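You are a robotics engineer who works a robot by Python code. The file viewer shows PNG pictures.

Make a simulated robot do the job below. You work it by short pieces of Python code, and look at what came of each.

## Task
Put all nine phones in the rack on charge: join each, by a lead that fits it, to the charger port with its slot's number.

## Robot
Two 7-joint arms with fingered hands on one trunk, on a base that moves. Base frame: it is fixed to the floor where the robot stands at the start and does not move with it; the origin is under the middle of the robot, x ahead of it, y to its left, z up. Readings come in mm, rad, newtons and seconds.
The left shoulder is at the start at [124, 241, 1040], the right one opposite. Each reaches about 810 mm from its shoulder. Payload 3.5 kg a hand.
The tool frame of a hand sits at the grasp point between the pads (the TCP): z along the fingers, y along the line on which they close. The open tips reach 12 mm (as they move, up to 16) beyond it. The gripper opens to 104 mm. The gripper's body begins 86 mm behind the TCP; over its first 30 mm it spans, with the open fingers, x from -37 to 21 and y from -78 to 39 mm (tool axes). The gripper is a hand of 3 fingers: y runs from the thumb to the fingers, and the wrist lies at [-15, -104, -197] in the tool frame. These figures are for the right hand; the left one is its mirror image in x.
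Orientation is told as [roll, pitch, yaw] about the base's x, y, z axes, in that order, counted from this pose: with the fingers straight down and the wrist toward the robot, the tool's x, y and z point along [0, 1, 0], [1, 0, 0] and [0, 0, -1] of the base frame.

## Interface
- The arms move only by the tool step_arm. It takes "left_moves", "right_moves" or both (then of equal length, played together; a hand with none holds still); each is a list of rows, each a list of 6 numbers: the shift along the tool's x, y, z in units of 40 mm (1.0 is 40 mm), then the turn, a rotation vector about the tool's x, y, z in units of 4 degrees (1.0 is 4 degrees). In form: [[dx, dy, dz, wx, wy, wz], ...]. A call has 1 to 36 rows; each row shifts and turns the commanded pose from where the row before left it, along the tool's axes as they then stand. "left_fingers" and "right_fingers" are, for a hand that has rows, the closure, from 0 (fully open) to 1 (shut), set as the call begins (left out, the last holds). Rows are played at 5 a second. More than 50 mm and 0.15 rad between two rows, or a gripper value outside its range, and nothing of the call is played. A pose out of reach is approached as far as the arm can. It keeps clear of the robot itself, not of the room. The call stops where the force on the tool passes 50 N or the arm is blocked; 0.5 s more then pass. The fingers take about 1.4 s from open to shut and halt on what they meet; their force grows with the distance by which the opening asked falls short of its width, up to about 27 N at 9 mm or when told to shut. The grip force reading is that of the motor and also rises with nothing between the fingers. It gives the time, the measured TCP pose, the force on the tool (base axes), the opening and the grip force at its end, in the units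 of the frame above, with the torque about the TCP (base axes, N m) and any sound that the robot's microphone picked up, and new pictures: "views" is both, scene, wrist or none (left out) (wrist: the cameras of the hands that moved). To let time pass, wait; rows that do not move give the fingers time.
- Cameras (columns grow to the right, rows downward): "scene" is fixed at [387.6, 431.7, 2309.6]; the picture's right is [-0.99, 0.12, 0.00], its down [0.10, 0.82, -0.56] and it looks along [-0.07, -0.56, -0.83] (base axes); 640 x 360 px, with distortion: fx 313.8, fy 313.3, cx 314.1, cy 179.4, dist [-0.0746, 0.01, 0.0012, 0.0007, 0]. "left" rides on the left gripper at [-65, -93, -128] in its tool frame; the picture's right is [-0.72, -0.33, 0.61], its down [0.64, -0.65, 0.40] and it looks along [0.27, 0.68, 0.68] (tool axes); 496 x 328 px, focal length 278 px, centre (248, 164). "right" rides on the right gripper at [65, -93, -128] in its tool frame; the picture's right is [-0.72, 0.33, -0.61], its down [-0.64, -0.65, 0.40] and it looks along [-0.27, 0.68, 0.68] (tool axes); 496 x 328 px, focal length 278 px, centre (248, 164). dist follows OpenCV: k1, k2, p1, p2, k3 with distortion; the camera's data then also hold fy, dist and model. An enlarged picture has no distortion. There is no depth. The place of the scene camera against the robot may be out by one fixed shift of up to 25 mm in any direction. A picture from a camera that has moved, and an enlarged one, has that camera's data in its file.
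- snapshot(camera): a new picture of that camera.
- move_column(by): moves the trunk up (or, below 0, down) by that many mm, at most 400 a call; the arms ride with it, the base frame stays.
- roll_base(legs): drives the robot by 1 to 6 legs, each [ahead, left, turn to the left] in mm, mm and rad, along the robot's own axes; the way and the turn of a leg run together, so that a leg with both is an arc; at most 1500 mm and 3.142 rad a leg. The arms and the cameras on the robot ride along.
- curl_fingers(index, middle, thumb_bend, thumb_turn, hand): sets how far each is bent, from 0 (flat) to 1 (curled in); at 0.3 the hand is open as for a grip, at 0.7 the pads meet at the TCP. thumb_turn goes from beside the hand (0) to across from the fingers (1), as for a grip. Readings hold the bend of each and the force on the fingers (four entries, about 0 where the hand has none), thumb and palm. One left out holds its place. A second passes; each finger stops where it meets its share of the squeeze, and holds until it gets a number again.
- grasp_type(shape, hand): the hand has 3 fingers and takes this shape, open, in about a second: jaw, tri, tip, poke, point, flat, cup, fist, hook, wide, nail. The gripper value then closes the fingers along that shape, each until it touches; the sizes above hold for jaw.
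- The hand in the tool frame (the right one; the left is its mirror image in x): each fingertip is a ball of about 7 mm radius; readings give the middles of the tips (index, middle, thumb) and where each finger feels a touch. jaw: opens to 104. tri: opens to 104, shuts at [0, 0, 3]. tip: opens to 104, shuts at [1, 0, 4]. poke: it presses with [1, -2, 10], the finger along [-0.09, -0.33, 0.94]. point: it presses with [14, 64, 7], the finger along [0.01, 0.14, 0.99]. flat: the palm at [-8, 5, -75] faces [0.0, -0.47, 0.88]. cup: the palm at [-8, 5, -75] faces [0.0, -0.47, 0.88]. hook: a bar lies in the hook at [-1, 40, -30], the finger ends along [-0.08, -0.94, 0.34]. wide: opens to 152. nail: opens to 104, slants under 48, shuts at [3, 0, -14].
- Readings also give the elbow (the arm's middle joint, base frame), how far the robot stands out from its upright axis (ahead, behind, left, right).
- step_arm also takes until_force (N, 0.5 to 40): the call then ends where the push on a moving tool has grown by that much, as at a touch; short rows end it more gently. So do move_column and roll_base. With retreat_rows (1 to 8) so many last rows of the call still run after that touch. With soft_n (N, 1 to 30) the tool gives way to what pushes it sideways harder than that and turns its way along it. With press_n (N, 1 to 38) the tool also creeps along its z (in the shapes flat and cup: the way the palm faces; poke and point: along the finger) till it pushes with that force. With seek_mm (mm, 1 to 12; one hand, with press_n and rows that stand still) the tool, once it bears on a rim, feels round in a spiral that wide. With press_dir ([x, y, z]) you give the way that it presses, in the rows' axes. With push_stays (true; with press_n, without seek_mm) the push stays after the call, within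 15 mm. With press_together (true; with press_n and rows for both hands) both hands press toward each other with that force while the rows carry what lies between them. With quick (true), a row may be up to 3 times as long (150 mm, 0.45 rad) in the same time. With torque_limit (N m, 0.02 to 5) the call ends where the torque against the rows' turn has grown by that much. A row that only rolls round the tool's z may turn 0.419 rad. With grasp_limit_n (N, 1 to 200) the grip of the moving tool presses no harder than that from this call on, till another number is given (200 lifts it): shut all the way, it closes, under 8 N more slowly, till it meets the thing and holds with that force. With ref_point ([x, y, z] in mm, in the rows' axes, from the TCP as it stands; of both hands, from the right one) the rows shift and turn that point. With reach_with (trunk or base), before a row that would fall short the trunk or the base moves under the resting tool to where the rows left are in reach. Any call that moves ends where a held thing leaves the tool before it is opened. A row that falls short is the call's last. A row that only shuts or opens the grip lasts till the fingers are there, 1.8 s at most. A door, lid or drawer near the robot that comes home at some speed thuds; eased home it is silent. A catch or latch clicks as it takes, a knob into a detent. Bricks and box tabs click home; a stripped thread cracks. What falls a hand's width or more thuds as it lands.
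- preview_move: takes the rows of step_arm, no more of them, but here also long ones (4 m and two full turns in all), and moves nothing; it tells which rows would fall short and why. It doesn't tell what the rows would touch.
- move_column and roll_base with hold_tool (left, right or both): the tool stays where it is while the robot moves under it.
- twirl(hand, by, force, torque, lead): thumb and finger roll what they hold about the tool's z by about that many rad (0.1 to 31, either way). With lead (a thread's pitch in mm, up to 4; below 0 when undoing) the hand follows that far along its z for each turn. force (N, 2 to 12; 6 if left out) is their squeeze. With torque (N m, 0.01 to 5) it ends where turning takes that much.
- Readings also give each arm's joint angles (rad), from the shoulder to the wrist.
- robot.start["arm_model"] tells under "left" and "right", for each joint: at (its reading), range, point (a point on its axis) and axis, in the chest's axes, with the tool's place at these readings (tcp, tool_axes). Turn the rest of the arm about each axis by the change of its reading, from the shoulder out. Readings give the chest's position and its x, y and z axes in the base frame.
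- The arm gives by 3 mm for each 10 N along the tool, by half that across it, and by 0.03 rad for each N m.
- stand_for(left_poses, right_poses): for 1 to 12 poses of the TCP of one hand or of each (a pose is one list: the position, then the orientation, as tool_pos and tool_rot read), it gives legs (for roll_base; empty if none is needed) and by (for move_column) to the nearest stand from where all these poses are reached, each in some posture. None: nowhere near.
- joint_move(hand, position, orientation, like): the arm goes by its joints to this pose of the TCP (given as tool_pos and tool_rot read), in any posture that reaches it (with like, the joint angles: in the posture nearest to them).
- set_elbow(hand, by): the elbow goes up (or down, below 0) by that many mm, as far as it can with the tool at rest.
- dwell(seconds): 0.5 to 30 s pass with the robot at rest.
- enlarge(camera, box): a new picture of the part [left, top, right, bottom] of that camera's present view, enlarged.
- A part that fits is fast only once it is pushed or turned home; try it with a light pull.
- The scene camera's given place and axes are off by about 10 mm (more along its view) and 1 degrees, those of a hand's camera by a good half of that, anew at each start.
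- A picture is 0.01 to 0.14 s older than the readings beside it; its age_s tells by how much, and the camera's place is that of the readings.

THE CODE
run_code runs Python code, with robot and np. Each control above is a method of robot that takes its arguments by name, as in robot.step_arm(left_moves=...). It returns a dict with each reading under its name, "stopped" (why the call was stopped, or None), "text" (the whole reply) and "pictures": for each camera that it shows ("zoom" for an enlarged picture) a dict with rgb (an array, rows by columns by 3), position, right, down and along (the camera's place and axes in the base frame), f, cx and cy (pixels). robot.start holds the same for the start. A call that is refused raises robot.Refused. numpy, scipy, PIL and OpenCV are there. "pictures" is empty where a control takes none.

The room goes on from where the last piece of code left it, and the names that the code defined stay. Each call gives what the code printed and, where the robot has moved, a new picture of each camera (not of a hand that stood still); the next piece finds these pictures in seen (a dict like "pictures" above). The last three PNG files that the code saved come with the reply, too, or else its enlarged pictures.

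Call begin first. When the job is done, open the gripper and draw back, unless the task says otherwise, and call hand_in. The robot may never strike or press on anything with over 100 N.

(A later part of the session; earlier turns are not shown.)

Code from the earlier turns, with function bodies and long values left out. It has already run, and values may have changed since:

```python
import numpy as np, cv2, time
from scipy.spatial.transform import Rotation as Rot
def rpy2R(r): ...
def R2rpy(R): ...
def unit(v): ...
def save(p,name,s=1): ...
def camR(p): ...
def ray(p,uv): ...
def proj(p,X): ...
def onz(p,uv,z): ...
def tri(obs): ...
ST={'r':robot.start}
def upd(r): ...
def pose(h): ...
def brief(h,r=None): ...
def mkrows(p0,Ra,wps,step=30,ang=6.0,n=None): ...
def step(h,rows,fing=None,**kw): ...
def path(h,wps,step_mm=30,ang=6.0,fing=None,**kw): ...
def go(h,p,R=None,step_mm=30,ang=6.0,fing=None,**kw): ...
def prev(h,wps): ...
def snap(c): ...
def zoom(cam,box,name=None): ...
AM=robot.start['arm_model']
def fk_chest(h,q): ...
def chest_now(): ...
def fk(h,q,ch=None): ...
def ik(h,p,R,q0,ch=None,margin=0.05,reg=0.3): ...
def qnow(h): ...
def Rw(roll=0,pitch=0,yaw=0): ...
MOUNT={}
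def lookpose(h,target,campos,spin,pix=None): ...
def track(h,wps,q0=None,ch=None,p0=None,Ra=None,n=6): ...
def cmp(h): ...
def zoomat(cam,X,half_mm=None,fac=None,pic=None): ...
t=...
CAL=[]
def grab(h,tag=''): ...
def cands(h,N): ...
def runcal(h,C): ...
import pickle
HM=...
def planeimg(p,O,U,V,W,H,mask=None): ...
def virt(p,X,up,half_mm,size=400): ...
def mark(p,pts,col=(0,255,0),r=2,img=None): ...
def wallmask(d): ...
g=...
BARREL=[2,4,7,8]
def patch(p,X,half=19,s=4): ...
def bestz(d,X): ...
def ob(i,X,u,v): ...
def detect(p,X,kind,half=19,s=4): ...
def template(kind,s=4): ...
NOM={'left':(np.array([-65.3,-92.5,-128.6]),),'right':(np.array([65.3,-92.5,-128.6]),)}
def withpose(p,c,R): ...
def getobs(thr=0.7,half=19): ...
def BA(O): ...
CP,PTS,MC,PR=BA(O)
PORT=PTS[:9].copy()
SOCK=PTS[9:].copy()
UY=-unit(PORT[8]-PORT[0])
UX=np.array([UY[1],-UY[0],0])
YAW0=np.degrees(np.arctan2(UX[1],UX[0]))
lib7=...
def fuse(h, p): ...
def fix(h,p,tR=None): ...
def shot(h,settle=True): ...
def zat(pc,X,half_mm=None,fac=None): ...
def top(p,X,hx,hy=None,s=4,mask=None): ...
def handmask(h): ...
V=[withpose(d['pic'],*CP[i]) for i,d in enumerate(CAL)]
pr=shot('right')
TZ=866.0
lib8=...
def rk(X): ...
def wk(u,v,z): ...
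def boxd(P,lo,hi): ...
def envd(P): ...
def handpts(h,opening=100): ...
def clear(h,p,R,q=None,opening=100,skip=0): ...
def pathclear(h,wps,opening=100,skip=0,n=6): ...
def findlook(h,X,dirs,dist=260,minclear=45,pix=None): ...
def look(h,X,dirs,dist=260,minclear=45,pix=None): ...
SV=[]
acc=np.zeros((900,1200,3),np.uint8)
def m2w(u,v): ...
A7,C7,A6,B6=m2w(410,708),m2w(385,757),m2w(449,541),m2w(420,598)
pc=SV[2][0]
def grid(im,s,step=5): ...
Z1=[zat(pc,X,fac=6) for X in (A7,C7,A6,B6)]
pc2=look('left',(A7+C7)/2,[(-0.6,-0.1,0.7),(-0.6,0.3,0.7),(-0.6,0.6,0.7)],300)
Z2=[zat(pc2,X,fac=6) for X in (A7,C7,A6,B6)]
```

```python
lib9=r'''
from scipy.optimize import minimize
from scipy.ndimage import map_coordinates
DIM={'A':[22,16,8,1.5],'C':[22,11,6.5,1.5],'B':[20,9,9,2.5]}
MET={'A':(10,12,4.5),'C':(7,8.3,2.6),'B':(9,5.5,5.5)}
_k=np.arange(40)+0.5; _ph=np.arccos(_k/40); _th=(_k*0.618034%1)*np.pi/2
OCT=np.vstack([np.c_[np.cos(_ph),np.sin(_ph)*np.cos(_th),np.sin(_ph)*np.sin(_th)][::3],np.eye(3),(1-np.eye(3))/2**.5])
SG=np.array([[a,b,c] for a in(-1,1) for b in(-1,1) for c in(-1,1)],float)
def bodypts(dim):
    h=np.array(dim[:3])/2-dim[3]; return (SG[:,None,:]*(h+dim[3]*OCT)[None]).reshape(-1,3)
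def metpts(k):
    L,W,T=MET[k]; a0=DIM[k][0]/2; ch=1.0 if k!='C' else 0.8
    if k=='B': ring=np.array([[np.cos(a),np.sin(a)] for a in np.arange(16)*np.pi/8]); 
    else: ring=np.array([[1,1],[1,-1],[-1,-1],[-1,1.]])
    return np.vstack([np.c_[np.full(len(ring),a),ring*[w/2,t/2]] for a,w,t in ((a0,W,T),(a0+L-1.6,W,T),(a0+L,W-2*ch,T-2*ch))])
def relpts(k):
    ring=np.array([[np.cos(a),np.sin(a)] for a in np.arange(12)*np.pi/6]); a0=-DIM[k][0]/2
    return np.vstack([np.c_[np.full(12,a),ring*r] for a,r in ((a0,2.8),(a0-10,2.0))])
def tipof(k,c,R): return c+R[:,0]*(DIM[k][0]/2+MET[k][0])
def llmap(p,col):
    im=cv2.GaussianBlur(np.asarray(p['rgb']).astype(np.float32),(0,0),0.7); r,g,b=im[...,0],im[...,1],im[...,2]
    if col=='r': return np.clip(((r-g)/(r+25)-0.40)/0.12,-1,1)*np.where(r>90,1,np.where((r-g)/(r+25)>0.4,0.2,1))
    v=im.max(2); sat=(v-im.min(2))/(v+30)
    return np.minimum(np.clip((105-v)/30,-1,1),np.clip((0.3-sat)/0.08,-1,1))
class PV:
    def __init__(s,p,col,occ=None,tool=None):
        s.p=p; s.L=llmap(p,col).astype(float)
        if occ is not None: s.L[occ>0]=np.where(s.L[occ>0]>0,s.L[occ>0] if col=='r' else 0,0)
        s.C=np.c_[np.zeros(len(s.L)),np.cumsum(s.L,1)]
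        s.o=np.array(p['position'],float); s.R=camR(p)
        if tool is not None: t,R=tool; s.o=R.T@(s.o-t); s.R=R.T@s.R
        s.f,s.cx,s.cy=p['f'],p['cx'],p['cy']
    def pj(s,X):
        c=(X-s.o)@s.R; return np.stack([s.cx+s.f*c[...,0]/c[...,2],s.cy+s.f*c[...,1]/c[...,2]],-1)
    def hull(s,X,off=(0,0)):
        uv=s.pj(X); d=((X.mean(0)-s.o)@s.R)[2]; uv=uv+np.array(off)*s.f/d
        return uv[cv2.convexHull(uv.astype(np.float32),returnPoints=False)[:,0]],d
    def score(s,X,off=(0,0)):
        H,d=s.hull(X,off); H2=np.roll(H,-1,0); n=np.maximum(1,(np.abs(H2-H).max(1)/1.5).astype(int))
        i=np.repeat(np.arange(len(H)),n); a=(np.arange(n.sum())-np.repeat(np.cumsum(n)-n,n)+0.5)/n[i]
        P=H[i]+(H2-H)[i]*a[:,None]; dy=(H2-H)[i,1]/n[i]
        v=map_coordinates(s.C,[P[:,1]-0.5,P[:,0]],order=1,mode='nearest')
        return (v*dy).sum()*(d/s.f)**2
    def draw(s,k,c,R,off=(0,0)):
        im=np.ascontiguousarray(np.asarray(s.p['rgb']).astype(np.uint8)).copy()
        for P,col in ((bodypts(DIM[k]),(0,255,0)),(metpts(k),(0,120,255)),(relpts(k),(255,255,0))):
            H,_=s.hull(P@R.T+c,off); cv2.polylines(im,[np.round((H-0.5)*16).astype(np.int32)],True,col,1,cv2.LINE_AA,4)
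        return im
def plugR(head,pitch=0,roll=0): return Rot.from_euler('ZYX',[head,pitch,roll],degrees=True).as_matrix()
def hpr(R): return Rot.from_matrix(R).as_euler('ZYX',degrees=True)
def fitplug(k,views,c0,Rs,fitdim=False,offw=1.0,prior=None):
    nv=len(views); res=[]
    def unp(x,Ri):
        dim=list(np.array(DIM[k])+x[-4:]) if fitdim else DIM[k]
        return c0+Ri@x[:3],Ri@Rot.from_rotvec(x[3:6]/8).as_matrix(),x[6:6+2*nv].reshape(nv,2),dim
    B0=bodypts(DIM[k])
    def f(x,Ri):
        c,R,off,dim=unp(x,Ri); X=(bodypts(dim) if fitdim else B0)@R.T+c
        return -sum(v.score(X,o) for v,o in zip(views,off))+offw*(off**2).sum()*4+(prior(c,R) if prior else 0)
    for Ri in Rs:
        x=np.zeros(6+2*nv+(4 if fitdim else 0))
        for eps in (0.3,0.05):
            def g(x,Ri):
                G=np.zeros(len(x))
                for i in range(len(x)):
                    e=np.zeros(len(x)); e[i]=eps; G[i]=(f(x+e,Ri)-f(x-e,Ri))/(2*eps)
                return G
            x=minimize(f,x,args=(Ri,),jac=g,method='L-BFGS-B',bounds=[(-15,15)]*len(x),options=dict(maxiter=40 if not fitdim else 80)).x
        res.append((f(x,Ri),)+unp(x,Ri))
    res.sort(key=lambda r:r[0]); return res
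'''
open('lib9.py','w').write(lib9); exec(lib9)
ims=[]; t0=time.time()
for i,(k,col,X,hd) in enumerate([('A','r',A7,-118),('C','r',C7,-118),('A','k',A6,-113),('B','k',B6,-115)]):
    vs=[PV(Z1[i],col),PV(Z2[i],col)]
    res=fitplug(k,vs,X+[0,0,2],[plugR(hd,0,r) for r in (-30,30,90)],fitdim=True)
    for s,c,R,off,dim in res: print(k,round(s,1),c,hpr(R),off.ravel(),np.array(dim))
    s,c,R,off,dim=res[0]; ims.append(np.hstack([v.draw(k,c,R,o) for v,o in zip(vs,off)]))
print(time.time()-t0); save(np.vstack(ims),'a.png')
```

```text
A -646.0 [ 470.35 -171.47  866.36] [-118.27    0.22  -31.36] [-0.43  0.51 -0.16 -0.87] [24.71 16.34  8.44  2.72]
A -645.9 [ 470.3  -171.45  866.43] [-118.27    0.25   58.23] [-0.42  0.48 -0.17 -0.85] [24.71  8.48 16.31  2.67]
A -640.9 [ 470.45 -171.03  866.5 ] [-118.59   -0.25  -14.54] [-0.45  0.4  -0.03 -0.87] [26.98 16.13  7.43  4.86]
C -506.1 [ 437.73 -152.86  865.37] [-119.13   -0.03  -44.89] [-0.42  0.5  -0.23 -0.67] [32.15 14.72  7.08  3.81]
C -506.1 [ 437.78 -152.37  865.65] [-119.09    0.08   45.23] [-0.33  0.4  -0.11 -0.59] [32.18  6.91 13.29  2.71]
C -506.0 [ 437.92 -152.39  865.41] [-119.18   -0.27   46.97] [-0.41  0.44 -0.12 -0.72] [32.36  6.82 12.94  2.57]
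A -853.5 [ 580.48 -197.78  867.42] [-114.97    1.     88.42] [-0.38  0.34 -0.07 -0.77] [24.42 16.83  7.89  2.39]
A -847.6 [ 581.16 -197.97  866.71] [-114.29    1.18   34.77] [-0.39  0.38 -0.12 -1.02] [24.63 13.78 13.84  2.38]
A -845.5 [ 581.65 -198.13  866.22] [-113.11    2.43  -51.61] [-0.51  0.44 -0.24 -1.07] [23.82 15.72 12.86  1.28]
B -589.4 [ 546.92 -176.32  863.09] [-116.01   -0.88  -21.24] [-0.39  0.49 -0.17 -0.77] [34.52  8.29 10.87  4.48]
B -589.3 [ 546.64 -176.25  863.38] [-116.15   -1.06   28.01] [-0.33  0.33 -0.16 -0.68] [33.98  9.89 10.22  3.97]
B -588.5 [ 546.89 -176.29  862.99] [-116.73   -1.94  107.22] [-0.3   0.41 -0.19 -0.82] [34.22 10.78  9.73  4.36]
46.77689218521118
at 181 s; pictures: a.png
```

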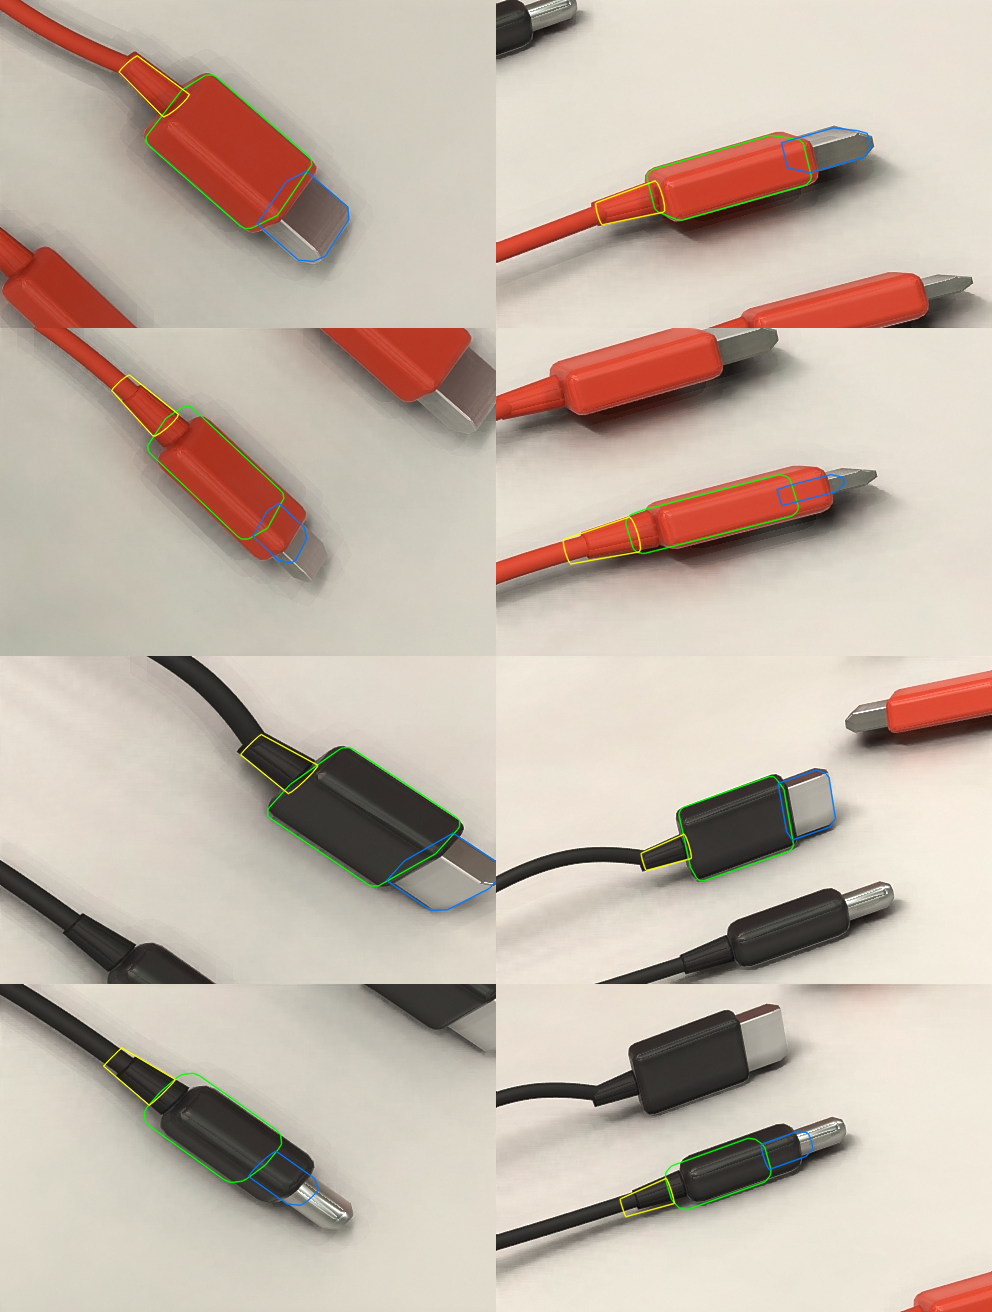

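```python
TZ=859.3
DIM={'A':[24,16,8,1.9],'C':[24,11.5,6.8,1.9],'B':[22,9,9,2.8]}
MET={'A':(9,12,4.5),'C':(6.5,8.3,2.6),'B':(9,5.3,5.3)}
lib10=r'''
def relpts(k,a1=0):
    ring=np.array([[np.cos(a),np.sin(a)] for a in np.arange(12)*np.pi/6]); a0=-DIM[k][0]/2
    return np.vstack([np.c_[np.full(12,a),ring*r] for a,r in ((a0-a1,2.8-0.08*a1),(a0-9,2.1))])
def fitplug(k,views,c0,Rs,fitdim=False,offw=1.0,prior=None):
    nv=len(views); res=[]; RP=relpts(k,4)
    def unp(x,Ri):
        dim=list(np.array(DIM[k])+np.r_[0,x[-2:],0]) if fitdim else DIM[k]
        return c0+Ri@x[:3],Ri@Rot.from_rotvec(x[3:6]/8).as_matrix(),x[6:6+2*nv].reshape(nv,2),dim
    B0=bodypts(DIM[k])
    def f(x,Ri):
        c,R,off,dim=unp(x,Ri); X=(bodypts(dim) if fitdim else B0)@R.T+c; Y=RP@R.T+c
        return -sum(v.score(X,o)+0.7*v.score(Y,o) for v,o in zip(views,off))+offw*(off**2).sum()*4+(prior(c,R) if prior else 0)
    for Ri in Rs:
        x=np.zeros(6+2*nv+(2 if fitdim else 0))
        for eps in (0.4,0.06):
            idx=range(6) if eps>0.1 else range(len(x))
            def g(x,Ri):
                G=np.zeros(len(x))
                for i in idx:
                    e=np.zeros(len(x)); e[i]=eps; G[i]=(f(x+e,Ri)-f(x-e,Ri))/(2*eps)
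                return G
            x=minimize(f,x,args=(Ri,),jac=g,method='L-BFGS-B',bounds=[(-15,15)]*len(x),options=dict(maxiter=30)).x
        res.append((f(x,Ri),)+unp(x,Ri))
    res.sort(key=lambda r:r[0]); return res
'''
open('lib10.py','w').write(lib10); exec(lib10)
ims=[]; t0=time.time()
for i,(k,col,X,hd) in enumerate([('A','r',A7,-118),('C','r',C7,-118),('A','k',A6,-113),('B','k',B6,-115)]):
    vs=[PV(Z1[i],col),PV(Z2[i],col)]
    res=fitplug(k,vs,X+[0,0,-4],[plugR(hd,0,r) for r in ((-30,) if i<2 else (90,) if i==2 else (-20,25))],fitdim=True)
    for s,c,R,off,dim in res: print(k,round(s,1),c,hpr(R),off.ravel(),np.array(dim))
    s,c,R,off,dim=res[0]; ims.append(np.hstack([v.draw(k,c,R,o)[40:290] for v,o in zip(vs,off)]))
print(time.time()-t0); save(np.vstack(ims),'a.png')
```

```text
A -683.1 [ 470.21 -171.59  866.43] [-118.2     0.66  -30.41] [-0.44  0.45 -0.17 -0.87] [24.   15.56  8.08  1.9 ]
C -521.1 [ 435.74 -155.24  866.39] [-118.81    0.72  -42.32] [-0.11  0.27 -0.15 -0.47] [24.   11.86  7.    1.9 ]
A -891.7 [ 580.78 -197.97  866.86] [-114.25    1.95   91.24] [-0.26  0.34 -0.05 -1.07] [24.   16.68  7.91  1.9 ]
B -544.6 [ 543.6  -180.32  864.44] [-115.83   -0.13   -0.58] [-0.2   0.21 -0.13 -0.38] [22.    8.8  10.06  2.8 ]
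B -544.6 [ 543.64 -180.31  864.42] [-115.74   -0.04   -0.79] [-0.21  0.25 -0.13 -0.39] [22.    8.83 10.04  2.8 ]
8.930520296096802
at 181 s; pictures: a.png
```

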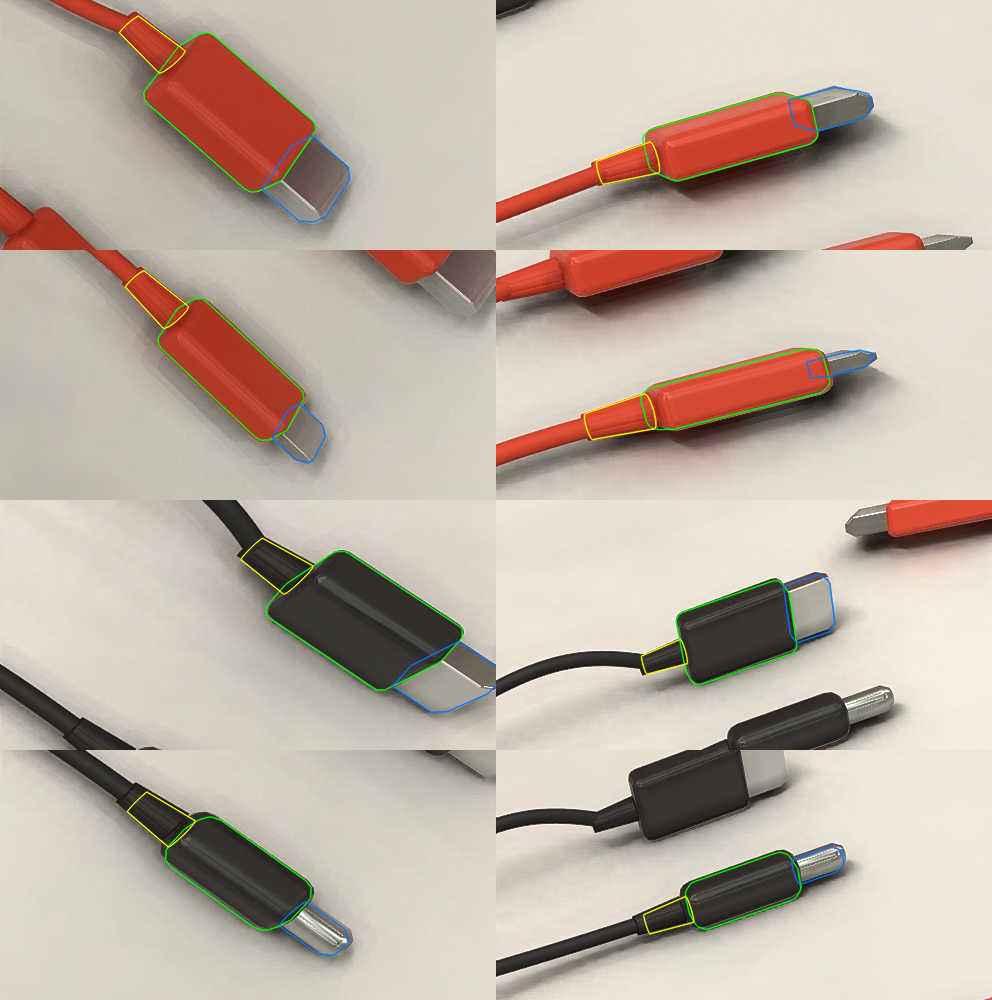

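```python
DIM={'A':[24,16,8,1.9],'C':[24,12,7,1.9],'B':[22,9.2,9.2,2.8]}
r=go('left',pose('left')[0]+[0,0,120]); r=go('left',[470,-30,1120],Rw(-20,-15,0))
X1=np.array([570,-630,TZ+10])
pa=look('right',X1,[(-0.3,-0.2,1),(-0.3,0.2,1)],290); brief('right'); za=zat(pa,X1,fac=2.5)
pb=look('right',X1,[(-0.8,-0.5,0.9),(-0.8,0.5,0.9),(-0.9,0,0.8)],290); brief('right'); zb=zat(pb,X1,fac=2.5)
print(pa['position'],pb['position'])
save(np.hstack([za['rgb'],zb['rgb']]),'a.png',1.3)
```

```text
right t 190.5 pos [ 548.9 -739.1  986.9] rpy [ 1.8 15.1  3.7] F [-0.5 -0.2  0.6] w 97.2 gf 0.1 stop None
right t 194.8 pos [ 508.5 -763.5  944.8] rpy [12.3 -8.5  5.7] F [-0.9  0.  -0.4] w 97.2 gf 0.0 stop None
[ 489.72 -683.97 1141.5 ] [ 392.42 -740.37 1071.9 ]
at 195 s; pictures: scene, right, left, a.png
```

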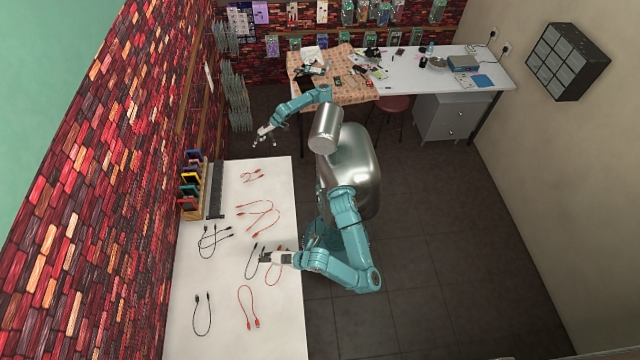

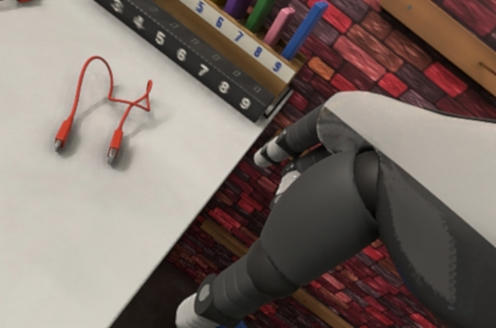

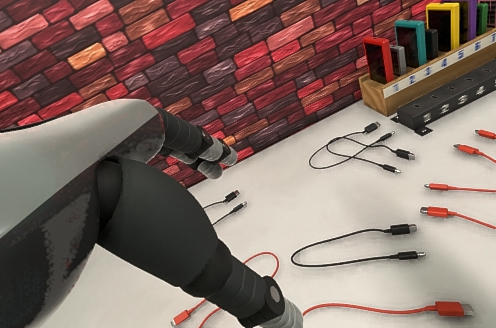

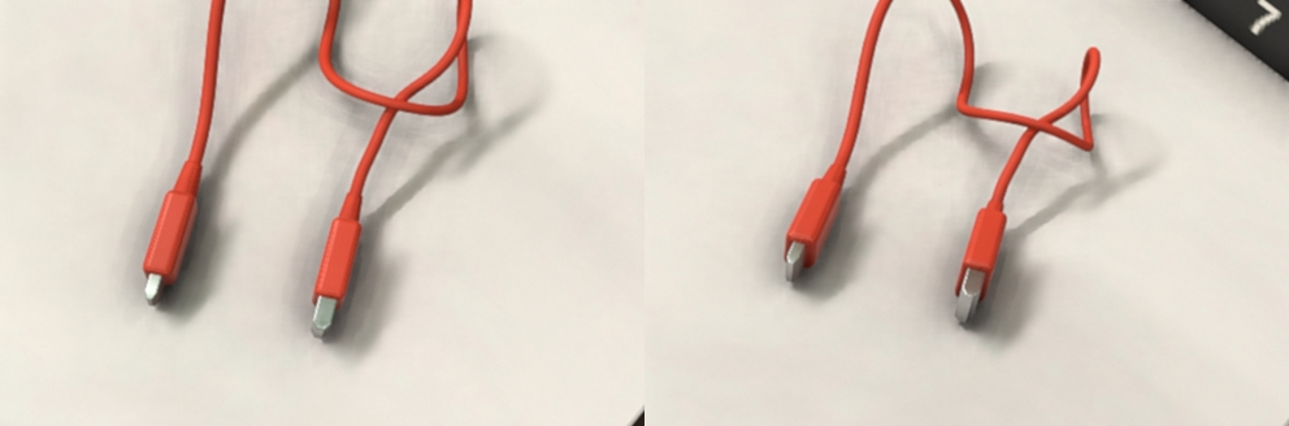

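```python
def px(u,v,s=1.3): return (u/s,v/s)
tipA,e=tri([(za,px(320,332)),(zb,px(964-645,316))]); tailA,e2=tri([(za,px(353,196)),(zb,px(999-645,200))]); print(tipA,tailA,e,e2)
def init_from(k,tip,tail,rolls):
    a=unit(tip-tail); c=tip-a*(DIM[k][0]/2+MET[k][0]); hd=np.degrees(np.arctan2(a[1],a[0])); pt=-np.degrees(np.arcsin(a[2]))
    return c,[plugR(hd,pt,r) for r in rolls]
vs=[PV(za,'r'),PV(zb,'r')]
res=fitplug('A',vs,*init_from('A',tipA,tailA,(90,)))
s,cA,RA,off,_=res[0]; print(s,cA,hpr(RA),off)
save(np.hstack([v.draw('A',cA,RA,o) for v,o in zip(vs,off)]),'a.png',1.3)
def pickR(h,head,tilt,side=1):
    # side=+1: plug tip toward the index/camera side
    d=np.array([np.cos(np.radians(head)),np.sin(np.radians(head)),0]); dn=np.array([0,0,-1.]); a=np.radians(tilt)
    z=dn*np.cos(a)+d*np.sin(a); x=(d*np.cos(a)-dn*np.sin(a))*side*(1 if h=='right' else -1)
    return np.array([x,np.cross(z,x),z]).T
for side in (1,-1):
  for tilt in (0,20,40):
    R=pickR('right',hpr(RA)[0],tilt,side); print(side,tilt,np.degrees(R2rpy(R)),pathclear('right',[(cA+[0,0,130],R),(cA+[0,0,3],R)],22,skip=2))
```

```text
[ 545.31 -652.4   862.96] [ 579.17 -632.34  871.59] [0.38 0.38] [0.1 0.1]
-345.7484915059679 [ 566.22 -640.31  867.15] [-149.53  -30.19   89.91] [[-0.04  0.73]
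 [-0.28 -0.76]]
1 0 [  0.     0.   120.47] (np.float64(0.0011530761252135455), np.float64(15.845592398627218), array([-1.1 ,  2.51,  0.73,  1.5 ,  2.7 , -1.03, -1.89]))
1 20 [ 20.     0.   120.47] (np.float64(43.390801736641706), np.float64(14.940981710415826), array([-1.1 ,  2.52,  0.77,  1.48,  2.63, -1.17, -1.65]))
1 40 [ 40.     0.   120.47] (np.float64(88.98344459110564), np.float64(12.336259045411907), array([-1.1 ,  2.52,  0.77,  1.47,  2.63, -1.3 , -1.47]))
-1 0 [  0.     0.   -59.53] (np.float64(32.64757635324251), np.float64(15.845592398627218), array([-1.1 ,  2.52,  0.93,  2.14,  1.15, -1.47,  2.58]))
-1 20 [-20.     0.   -59.53] (np.float64(64.73162321227856), np.float64(14.940981710415826), array([-1.1 ,  2.52,  0.98,  2.01,  1.36, -1.54,  2.27]))
-1 40 [-40.     0.   -59.53] (np.float64(104.5303295094338), np.float64(12.336259045411907), array([-1.1 ,  2.52,  0.99,  1.93,  1.48, -1.63,  2.04]))
at 195 s; pictures: a.png
```

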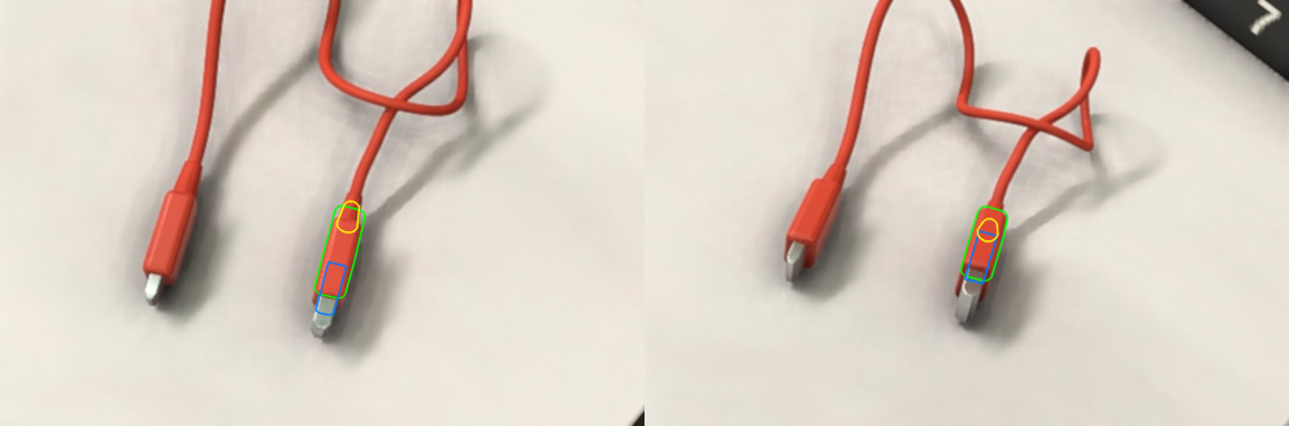

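```python
lib11=r'''
def _pint(s,H):
    if H is None or len(H)<3: return 0.0
    H2=np.roll(H,-1,0); n=np.maximum(1,(np.abs(H2-H).max(1)/2).astype(int))
    i=np.repeat(np.arange(len(H)),n); a=(np.arange(n.sum())-np.repeat(np.cumsum(n)-n,n)+0.5)/n[i]
    P=H[i]+(H2-H)[i]*a[:,None]; dy=(H2-H)[i,1]/n[i]
    sg=np.sign((H[:,0]*H2[:,1]-H[:,1]*H2[:,0]).sum())
    return sg*(map_coordinates(s.C,[P[:,1]-0.5,P[:,0]],order=1,mode='nearest')*dy).sum()
def _isect(A,B):
    ar,I=cv2.intersectConvexConvex(A.astype(np.float32),B.astype(np.float32))
    return I[:,0].astype(float) if ar>0 and I is not None else None
def plugscore(s,parts,c,R,off):
    d=((c-s.o)@s.R)[2]; sh=np.array(off)*s.f/d; Hs=[]
    for P in parts:
        uv=s.pj(P@R.T+c)+sh; Hs.append(uv[cv2.convexHull(uv.astype(np.float32),returnPoints=False)[:,0]])
    if not hasattr(s,'d0'): s.d0=d
    v=_pint(s,Hs[0])+_pint(s,Hs[1])-_pint(s,_isect(Hs[0],Hs[1]))
    if R[:,0]@(s.o-c)>12: v-=_pint(s,_isect(Hs[0],Hs[2]))
    return v*(s.d0/s.f)**2
def fitplug(k,views,c0,Rs,offw=1.0,prior=None):
    nv=len(views); res=[]; parts=[bodypts(DIM[k]),relpts(k),metpts(k)]
    def unp(x,Ri): return c0+Ri@x[:3],Ri@Rot.from_rotvec(x[3:6]/8).as_matrix(),x[6:].reshape(nv,2)
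    def f(x,Ri):
        c,R,off=unp(x,Ri)
        return -sum(plugscore(v,parts,c,R,o) for v,o in zip(views,off))+offw*(off**2).sum()*4+(prior(c,R) if prior else 0)
    for Ri in Rs:
        x=np.zeros(6+2*nv)
        for eps in (0.4,0.06):
            idx=range(6) if eps>0.1 else range(len(x))
            def g(x,Ri):
                G=np.zeros(len(x))
                for i in idx:
                    e=np.zeros(len(x)); e[i]=eps; G[i]=(f(x+e,Ri)-f(x-e,Ri))/(2*eps)
                return G
            x=minimize(f,x,args=(Ri,),jac=g,method='L-BFGS-B',bounds=[(-15,15)]*len(x),options=dict(maxiter=30)).x
        res.append((f(x,Ri),)+unp(x,Ri))
    res.sort(key=lambda r:r[0]); return res
def rotm(a,t):
    K=np.array([[0,-a[2],a[1]],[a[2],0,-a[0]],[-a[1],a[0],0]]); return np.eye(3)+np.sin(t)*K+(1-np.cos(t))*K@K
KM={}
for _h in AM:
    m=AM[_h]; T=np.array(m['tool_axes']).T; u,_,vt=np.linalg.svd(T); rg=np.array(m['range'])
    KM[_h]=(np.array([unit(a) for a in m['axis']]),np.array(m['point']),np.array(m['at']),np.array(m['tcp']),u@vt,rg[:,0],rg[:,1])
def fkj(h,q,ch):
    A,P,at,tcp,T,lo,hi=KM[h]; t,R=ch; pts=np.zeros((7,3)); ax=np.zeros((7,3))
    for i in range(7):
        pts[i]=R@P[i]+t; ax[i]=R@A[i]; Ri=rotm(A[i],q[i]-at[i]); t=R@(P[i]-Ri@P[i])+t; R=R@Ri
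    p=R@tcp+t
    return p,R@T,pts,np.vstack([np.cross(ax,p-pts).T,200*ax.T])
def fk(h,q,ch=None): return fkj(h,q,ch or chest_now())[:3]
def ik(h,p,R,q0,ch=None,margin=0.04,it=25,null=0.3):
    ch=ch or chest_now(); lo=KM[h][5]+margin; hi=KM[h][6]-margin; q=np.clip(np.array(q0,float),lo,hi)
    for k in range(it):
        pp,RR,_,J=fkj(h,q,ch); e=np.r_[p-pp,200*cv2.Rodrigues(R@RR.T)[0][:,0]]; en=np.linalg.norm(e)
        if en<0.2 and k>=3: break
        g=np.maximum(0,0.45-(q-lo))-np.maximum(0,0.45-(hi-q)); g*=null*(k<6)
        w=np.ones(7)
        for _ in range(2):
            Jw=J*w; Ji=Jw.T@np.linalg.inv(Jw@Jw.T+(30+0.05*en**2)*np.eye(6)); dq=w*(Ji@e+g-Ji@(Jw@g))
            bl=((q<=lo+1e-6)&(dq<0))|((q>=hi-1e-6)&(dq>0))
            if not bl.any(): break
            w[bl]=0
        q=np.clip(q+dq/max(1,np.abs(dq).max()/0.5),lo,hi)
    return q,en
def jm(h,q): return np.minimum(q-KM[h][5],KM[h][6]-q).min()
def chest_at(bx,by,hd,col):
    x=np.interp(col,[0,140,260,381,500,754],[175,102.3,55.5,25,8,0]); pt=np.interp(col,[0,140,260,381,500,754],[0.5,0.294,0.162,0.073,0.025,0])
    Z=rotm([0,0,1],hd); return np.array([bx,by,905.3+col])+Z@[x,0,0],Z@rotm([0,1,0],pt)
SEEDS=[[0.5,0.8,0.3,1.5,1.5,-1.0,0.5],[0.8,1.4,0.8,1.5,1.5,-1.3,0.5],[1.1,0.3,-0.3,1.3,1.4,-1.2,0.2],[0.3,1.6,0.6,1.5,0,-1,0],[0.8,0.8,0,1.2,-1.5,1,-2],[0.8,0.8,0,1.2,0,0.5,0],[0.5,1.2,0.5,1.5,2.2,-1,-1.5],[0.5,1.2,0.5,1.5,1.2,-1,2]]
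def ikbest(h,p,R,ch=None,opening=25):
    best=None; ch=ch or chest_now()
    for s in SEEDS:
        q,e=ik(h,p,R,s,ch,it=30)
        if e<1:
            for _ in range(3): q,e=ik(h,p,R,q,ch,null=0.6)
            pts=fk(h,q,ch)[2]; m=min(jm(h,q),(envd(pts[3:5]).min()-60)/100)
            if e<1 and (best is None or m>best[0]): best=(m,q)
    return best
def insR(h,yaw,tilt=45,side=1):
    # tool pose for a plug pointing down; yaw = heading of tool y
    y=np.array([np.cos(np.radians(yaw)),np.sin(np.radians(yaw)),0]); dn=np.array([0,0,-1.]); s=side*(1 if h=='right' else -1); a=np.radians(tilt)
    x=s*dn*np.cos(a)+np.cross(y,dn)*np.sin(a); return np.array([x,y,np.cross(x,y)]).T
'''
open('lib11.py','w').write(lib11); exec(lib11)
res=fitplug('A',vs,*init_from('A',tipA,tailA,(90,)))
s,cA,RA,off=res[0]; print(s,cA,hpr(RA),off.ravel())
save(np.hstack([v.draw('A',cA,RA,o) for v,o in zip(vs,off)]),'a.png')
print(np.degrees(R2rpy(insR('right',0))),np.degrees(R2rpy(insR('left',-90))),np.degrees(R2rpy(insR('right',90))))
t0=time.time()
for nm,h,R,sg in (('a-right','right',insR('right',0),1),('b-left','left',insR('left',-90),-1),('b-right','right',insR('right',90),1)):
  for col in (140,260,380):
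    for hd in (0,0.5*sg,1.0*sg):
        out=[]
        for dy in (-300,-150,0,150,300,450):
            ch=chest_at(110,-550+dy,hd,col); b=[ikbest(h,X,R,ch) for X in (PORT[4]+[0,0,12],SOCK[4]+[0,0,35])]
            out.append('/'.join('%4.2f'%x[0] if x else ' -- ' for x in b))
        print(nm,col,hd,' '.join(out))
print(time.time()-t0)
```

```text
-340.16291333881645 [ 563.55 -641.71  867.67] [-149.49    6.74   89.84] [ 0.19  0.32 -0.3  -0.24]
[-45.   0.   0.] [ 45.   0. -90.] [-45.   0.  90.]
a-right 140 0  -- / --   -- / --   -- / --  0.32/ --  0.38/0.46 0.42/0.41
a-right 140 0.5  -- / --  0.21/ --  0.24/0.25 0.29/0.31 0.43/0.47 0.60/0.69
a-right 140 1.0 0.19/ --  0.17/0.32 0.35/0.33 0.24/0.41 0.10/0.43 0.05/0.62
a-right 260 0  -- / --   -- / --   -- / --  0.41/ --  0.49/ --  0.71/ -- 
a-right 260 0.5  -- / --   -- / --  0.28/0.39 0.29/0.37 0.44/0.40 0.79/0.64
a-right 260 1.0  -- / --  0.32/0.33 0.41/0.42 0.42/0.47 0.45/0.47 0.56/0.74
a-right 380 0  -- / --   -- / --   -- / --   -- / --  0.55/ --  0.57/ -- 
a-right 380 0.5  -- / --   -- / --  0.47/ --  0.54/0.58 0.66/0.60 0.94/0.87
a-right 380 1.0  -- / --  0.34/0.37 0.39/0.44 0.47/0.45 0.75/0.65 0.78/0.91
b-left 140 0 0.93/0.54 0.31/0.76 0.49/0.43 0.38/ --   -- / --   -- / -- 
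b-left 140 -0.5 0.31/0.75 0.37/0.68 0.34/0.65 0.57/0.83 0.73/0.47  -- / -- 
b-left 140 -1.0 0.06/0.37 -0.14/0.40 0.18/0.53 0.18/0.78 0.47/0.57 0.46/0.75
b-left 260 0 1.03/ --  1.08/0.57 0.74/ --  0.22/ --   -- / --   -- / -- 
b-left 260 -0.5 0.78/0.72 0.60/0.89 0.59/0.95 0.85/0.92 0.62/ --   -- / -- 
b-left 260 -1.0 0.46/0.43 0.47/0.48 0.32/0.71 0.39/0.78 0.73/0.97 0.93/0.40
b-left 380 0 0.63/ --  0.87/ --  0.52/ --   -- / --   -- / --   -- / -- 
b-left 380 -0.5 1.06/0.95 0.94/1.19 0.95/1.22 0.96/0.82  -- / --   -- / -- 
b-left 380 -1.0 0.58/0.51 0.68/0.77 0.61/0.80 0.73/0.92 1.11/1.15 0.22/ -- 
b-right 140 0  -- / --  0.38/ --  0.77/0.45 0.64/0.77 0.93/0.51 0.76/ -- 
b-right 140 0.5 0.66/0.51 0.57/0.42 0.34/0.62 0.39/0.69 0.30/0.73 0.42/ -- 
b-right 140 1.0 0.47/0.24 0.18/0.25 0.18/0.49 -0.14/0.39 0.06/0.36  -- / -- 
b-right 260 0  -- / --  0.23/ --  0.74/ --  1.08/0.56 1.03/ --  0.59/ -- 
b-right 260 0.5 0.62/ --  0.85/0.68 0.59/0.87 0.60/0.89 0.78/0.71 0.68/ -- 
b-right 260 1.0 0.73/0.36 0.39/0.36 0.32/0.71 0.47/0.48 0.46/0.42 0.30/ -- 
b-right 380 0  -- / --   -- / --  0.52/ --  0.87/ --  0.63/ --   -- / -- 
b-right 380 0.5  -- / --  0.96/0.84 0.95/1.12 0.94/1.18 1.06/0.93 0.47/ -- 
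b-right 380 1.0 1.07/0.50 0.73/0.77 0.62/0.80 0.68/0.76 0.58/0.50  -- / -- 
27.827547311782837
at 195 s; pictures: a.png
```

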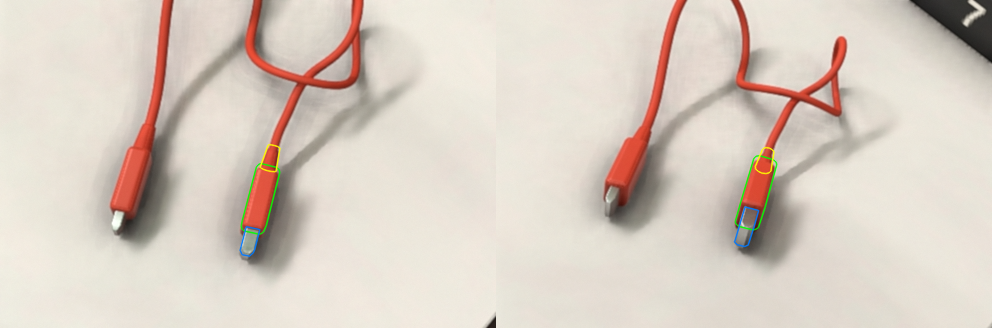

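```python
r=go('right',pose('right')[0]+[0,0,110]); 
r=upd(robot.move_column(by=120)); print(r['stopped'])
def base_now(): return np.array(ST['r']['robot x, y, heading'],float)
def drive(x,y,hd,**kw):
    b=base_now(); legs=[]
    d=rotm([0,0,1],-b[2])@[x-b[0],y-b[1],0]
    if np.linalg.norm(d)>3: legs.append([float(d[0]),float(d[1]),0.0])
    if abs(hd-b[2])>0.02: legs.append([0.0,0.0,float(hd-b[2])])
    if legs:
        r=upd(robot.roll_base(legs=legs,**kw)); print('base',r['robot x, y, heading'],r['stopped'])
drive(105,-400,0.5)
brief('left');brief('right'); print(chest_now(),chest_at(105,-400,0.5,380)[0],ST['r']['trunk travel left (down, up)'],qnow('right'))
for side in (1,-1):
  for tilt in (0,20,40):
    R=pickR('right',hpr(RA)[0],tilt,side); print(side,tilt,np.degrees(R2rpy(R)),pathclear('right',[(cA+[0,0,130],R),(cA+[0,0,3],R)],22,skip=2),ikbest('right',cA,R))
for hd in (-60,-30,0,30,60,90,120):
    print(hd,[ (lambda b: round(b[0],2) if b else None)(ikbest('right',np.array([600,y,867.]),pickR('right',hd,45))) for y in (-700,-600,-500,-400,-300,-200)])
```

```text
None
base [102.1, -401.6, 0.513] None
left t 203.2 pos [ 223.8  132.3 1240.7] rpy [-19.9 -15.2  28.6] F [0.3 0.6 0.5] w 103.8 gf 0.0 stop None
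right t 203.2 pos [ 613.6 -486.3 1174.6] rpy [12.2 -8.3 34.9] F [-0.5  0.3 -0.3] w 97.2 gf 0.0 stop None
(array([ 126.8, -389.3, 1284.8]), array([[ 0.87, -0.49,  0.06],
       [ 0.49,  0.87,  0.04],
       [-0.07,  0.  ,  1.  ]])) [ 127.16 -387.89 1285.3 ] [-379.0, 375.0] [-0.01  1.38  0.44  2.32  1.38 -1.2   0.68]
1 0 [  0.     0.   120.51] (np.float64(0.050165890428968476), np.float64(16.370446080794977), array([-0.22,  1.06,  0.09,  1.59,  1.72, -1.44, -1.73])) (np.float64(0.5810427151499298), array([-0.21,  1.07,  0.07,  1.58,  1.73, -1.43, -1.74]))
1 20 [ 20.     0.   120.51] (np.float64(0.09905642486293571), np.float64(15.465835392583585), array([ 0.35,  1.13, -0.56,  1.31,  1.84, -1.6 , -1.59])) (np.float64(0.40019771619294464), array([ 0.34,  1.11, -0.55,  1.3 ,  1.82, -1.61, -1.59]))
1 40 [ 40.     0.   120.51] (np.float64(0.11372698131236932), np.float64(12.861112727579666), array([ 0.91,  0.97, -1.34,  0.86,  2.06, -1.77, -1.6 ])) (np.float64(0.1792796187003598), array([ 0.81,  0.94, -1.11,  0.85,  1.92, -1.83, -1.58]))
-1 0 [  0.     0.   -59.49] (np.float64(24.41661713454646), np.float64(16.370446080794977), array([-1.11,  2.15,  0.19,  2.19,  0.85, -1.2 ,  2.96])) (np.float64(0.31813149545343666), array([-0.12, -0.04,  0.35,  2.17, -0.57, -1.69,  1.05]))
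-1 20 [-20.     0.   -59.49] (np.float64(19.19459096646402), np.float64(15.465835392583585), array([-1.11,  2.53,  0.08,  2.01,  1.38, -0.97,  2.68])) (np.float64(0.22962748139552058), array([ 0.15, -0.16,  0.44,  1.94, -0.93, -1.78,  0.72]))
-1 40 [-40.     0.   -59.49] (np.float64(48.52704898828746), np.float64(12.861112727579666), array([-1.11,  2.53,  0.12,  1.87,  1.67, -1.09,  2.24])) (np.float64(0.2747199076210174), array([ 1.43,  0.89, -2.17,  1.62,  1.32, -1.73,  2.18]))
-60 [np.float64(0.29), np.float64(0.27), np.float64(0.22), None, None, None]
-30 [np.float64(0.36), np.float64(0.24), np.float64(0.23), np.float64(0.2), None, None]
0 [np.float64(0.43), np.float64(0.46), np.float64(0.37), np.float64(0.24), np.float64(0.2), None]
30 [np.float64(0.42), np.float64(0.36), np.float64(0.43), np.float64(0.47), np.float64(0.41), np.float64(0.28)]
60 [np.float64(0.57), np.float64(0.45), np.float64(0.4), np.float64(0.48), np.float64(0.5), np.float64(0.47)]
90 [np.float64(0.74), np.float64(0.68), np.float64(0.57), np.float64(0.56), np.float64(0.57), np.float64(0.58)]
120 [np.float64(0.73), np.float64(0.85), np.float64(0.9), np.float64(0.84), np.float64(0.91), np.float64(0.91)]
at 203 s; pictures: scene, right, left
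```

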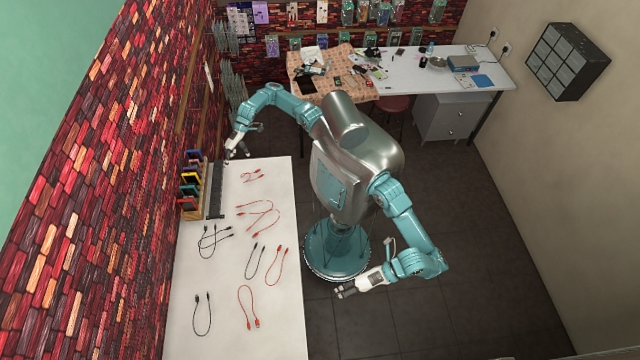

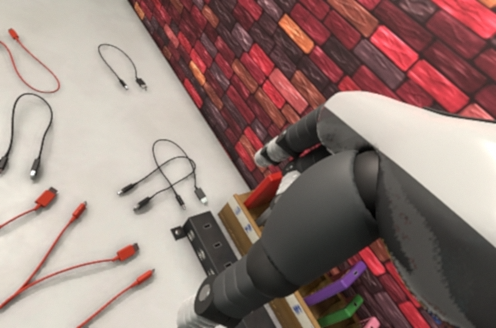

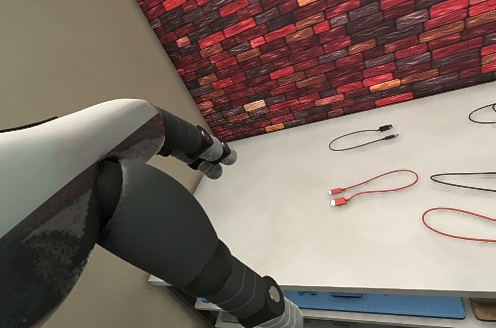

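```python
b=findlook('left',np.array([650,-650,890.]),[(-0.75,0.75,0.45),(-0.85,0.6,0.45)],500,pix=(400,110)); print(b[0],b[1],np.degrees(R2rpy(b[2])),b[3])
r=go('left',b[1],b[2]); brief('left')
GP=np.array([0,0,3.3])
Rg=pickR('right',hpr(RA)[0],35)
g=cA-RA[:,0]*1.0
pg=g-Rg@GP
print(pathclear('right',[(np.array([560,-620,1080.]),Rg),(pg+[0,0,45],Rg)],22,skip=2))
r=path('right',[(np.array([560,-620,1080.]),Rg)],fing=0.77); brief('right')
r=go('right',pg+[0,0,45],Rg,step_mm=20); brief('right'); print(qnow('right'),r['right_fingertips'])
pr=shot('right'); pl=shot('left',False); zr=zat(pr,cA,fac=5); zl=zat(pl,cA+[0,0,20],fac=5)
print(pr['tool'][0]-(pg+[0,0,45]))
vs=[PV(zr,'r'),PV(zl,'r')]
s,c2,R2,off=fitplug('A',vs,cA,[RA])[0]; print(s,c2,hpr(R2),off.ravel())
t,R=pr['tool']; tips=[t+R@np.array(a) for a in r['right_fingertips']]
save(np.hstack([mark(v.p,tips,img=v.draw('A',c2,R2,o)) for v,o in zip(vs,off)]),'a.png',1.3)
```

```text
Traceback (most recent call last):
  File "code28", line 2, in <module>
    b=findlook('left',np.array([650,-650,890.]),[(-0.75,0.75,0.45),(-0.85,0.6,0.45)],500,pix=(400,110)); print(b[0],b[1],np.degrees(R2rpy(b[2])),b[3])
                                                                                                               ~^^^
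TypeError: 'NoneType' object is not subscriptable
at 203 s; pictures: none, as the robot has not moved
```

```python
def armballs(h,q,opening=60):
    p,R,pts=fk(h,q); H=handpts(h,opening); A=np.array([pts[3]+(pts[5]-pts[3])*a for a in np.linspace(0,1,6)]+[pts[1]+(pts[3]-pts[1])*a for a in (0.5,0.75)])
    return np.vstack([H[:,:3]@R.T+p,A]),np.r_[H[:,3],[58]*8]
def armgap(ql,qr):
    A,a=armballs('left',ql,104); B,b=armballs('right',qr,30)
    return (np.linalg.norm(A[:,None]-B[None],axis=2)-a[:,None]-b[None]).min()
def observer(X,cams,qrs,pix=(400,110),mingap=60):
    out=[]
    for cam in cams:
        for spin in range(-90,91,30):
            p,R=lookpose('left',X,np.array(cam,float),spin,pix)
            if clear('left',p,R)<70: continue
            e,cl,q=pathclear('left',[(p,R)],n=5)
            if e>2 or cl<50: continue
            gp=min(armgap(q,qr) for qr in qrs)
            if gp>mingap: out.append((jm('left',q),gp,p,R,cam,spin))
    out.sort(key=lambda a:-a[0]); return out
GP=np.array([0,0,3.3])
Rg=pickR('right',hpr(RA)[0],35); g=cA-RA[:,0]*1.0; pg=g-Rg@GP
qrs=[ikbest('right',pg,Rg)[1],ikbest('right',PORT[8]+[0,0,15],insR('right',90))[1],ikbest('right',PORT[8]+[0,0,15],insR('right',0))[1]]
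o=observer(np.array([650,-650,890.]),[(x,y,z) for x in (300,380) for y in (-300,-220) for z in (1080,1160)],qrs)
for a in o[:8]: print(round(a[0],2),round(a[1]),a[2],np.degrees(R2rpy(a[3])),a[4],a[5])
```

```text
0.74 212 [ 535.37 -273.82 1016.15] [ -7.06 -33.39 -38.14] (380, -220, 1080) 30
0.73 240 [ 508.17 -270.42  969.8 ] [-33.76 -18.6  -15.43] (380, -220, 1080) 0
0.65 223 [ 529.36 -265.03 1077.68] [ -5.6  -25.89 -38.26] (380, -220, 1160) 30
0.64 246 [ 498.1  -257.53 1034.48] [-29.58 -12.16 -15.95] (380, -220, 1160) 0
0.57 258 [ 453.12 -268.51 1006.99] [-46.69   8.06  -0.98] (380, -220, 1160) -30
0.45 238 [ 406.47 -295.04 1002.58] [-59.87  31.45   8.8 ] (380, -220, 1160) -60
at 203 s; pictures: none, as the robot has not moved
```

```python
r=go('left',o[3][2],o[3][3]); brief('left')
print(pathclear('right',[(np.array([560,-620,1080.]),Rg),(pg+[0,0,45],Rg)],22,skip=2))
r=path('right',[(np.array([560,-620,1080.]),Rg)],fing=0.77); brief('right')
r=go('right',pg+[0,0,45],Rg,step_mm=20); brief('right'); print(qnow('right'),r['right_fingertips'])
pr=shot('right'); pl=shot('left',False); zr=zat(pr,cA,fac=5); zl=zat(pl,cA+[0,0,20],fac=5)
print(pr['tool'][0]-(pg+[0,0,45]))
vs=[PV(zr,'r'),PV(zl,'r')]
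s,c2,R2,off=fitplug('A',vs,cA,[RA])[0]; print(s,c2,hpr(R2),off.ravel())
t,R=pr['tool']; tips=[t+R@np.array(a) for a in r['right_fingertips']]
save(np.hstack([mark(v.p,tips,img=v.draw('A',c2,R2,o)) for v,o in zip(vs,off)]),'a.png',1.3)
```

```text
left t 209.6 pos [ 496.6 -257.9 1033.4] rpy [-29.9 -12.1 -16. ] F [ 0.1  0.6 -0.7] w 103.8 gf 0.0 stop None
(np.float64(0.12038265982973577), np.float64(58.47823164871102), array([ 0.95,  1.15, -1.31,  1.15,  2.1 , -1.71, -1.5 ]))
right t 213.2 pos [ 558.8 -620.7 1078.8] rpy [ 34.7   0.  120.4] F [-0.1  0.   0.1] w 24.9 gf 0.0 stop None
right t 215.4 pos [ 567.9 -639.1  915. ] rpy [ 35.2   0.  120.4] F [0.2 0.2 0.6] w 24.9 gf 0.1 stop None
[ 0.69  1.07 -0.84  1.13  1.89 -1.86 -1.44] [[-0.1, 18.9, 3.5], [-8.7, -3.6, -46.3], [0.3, -19.1, 3.3]]
[ 2.51  1.11 -0.22]
-239.9060480893628 [ 560.19 -640.12  869.95] [-147.55    0.74   61.81] [-0.07  0.06  0.05 -0.32]
at 216 s; pictures: scene, right, left, a.png
```

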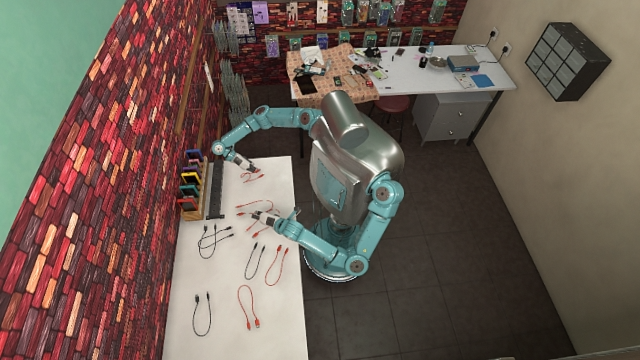

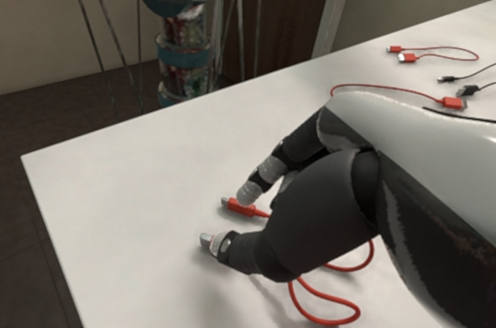

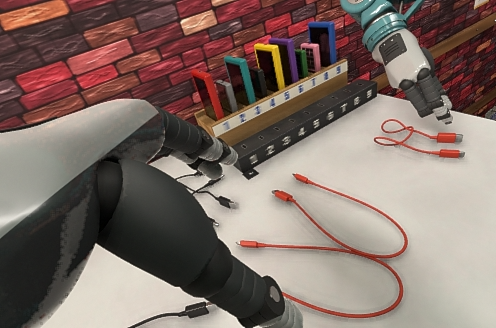

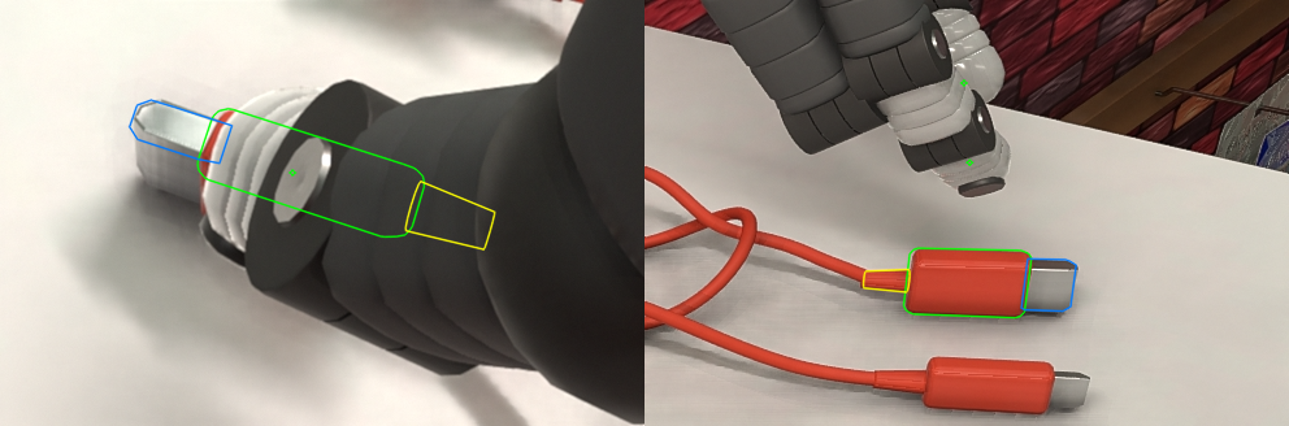

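```python
vs=[PV(za,'r'),PV(zb,'r'),PV(zl,'r')]
s,cA,RA,off=fitplug('A',vs,cA,[RA])[0]; print(s,cA,hpr(RA),off.ravel())
def tpose(h):
    return shot(h)['tool']
def goto(h,p,R,step_mm=20,ang=5,tol=0.8,it=2,fing=None,**kw):
    r=go(h,p,R,step_mm,ang,fing,**kw)
    for i in range(it):
        if r['stopped']: break
        t,Rn=tpose(h); e=np.array(p)-t; ea=np.degrees(Rot.from_matrix(Rn.T@R).magnitude())
        if np.linalg.norm(e)<tol and ea<0.5: break
        r=step(h,mkrows(t,Rn,[(p,R)],10,3),**kw)
    return r
def rel(h,d,step_mm=10,fing=None,**kw):
    t,R=pose(h); return step(h,mkrows(t,R,[(t+np.array(d,float),R)],step_mm),fing,**kw)
Rg=pickR('right',hpr(RA)[0],35); g=cA+[0,0,0.7]; pg=g-Rg@GP
r=goto('right',pg+[0,0,20],Rg); t,R=tpose('right'); print(t-pg)
r=step('right',mkrows(t,R,[(pg,Rg)],4),until_force=4); brief('right')
pr=shot('right'); pl=shot('left',False); zr=zat(pr,cA,fac=5); zl=zat(pl,cA+[0,0,10],fac=6); print(pr['tool'][0]-pg, r['right_finger forces'])
save(np.hstack([PV(z,'r').draw('A',cA,RA) for z in (zr,zl)]),'a.png',1.3)
```

```text
-827.9709073004424 [ 561.76 -642.87  868.39] [-149.42   -0.29   91.1 ] [ 0.38 -0.48 -0.33 -0.23  0.48  0.12]
[ 0.03  0.21 20.02]
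right t 220.9 pos [ 563.4 -643.7  873.3] rpy [ 35.1   0.1 120.5] F [-0.6  0.5  2.9] w 25.0 gf 0.1 stop None
[-0.06 -1.62  0.92] [0.6, 0.0, 0.1, 0.0, 2.1, 0.0]
at 221 s; pictures: scene, right, a.png
```

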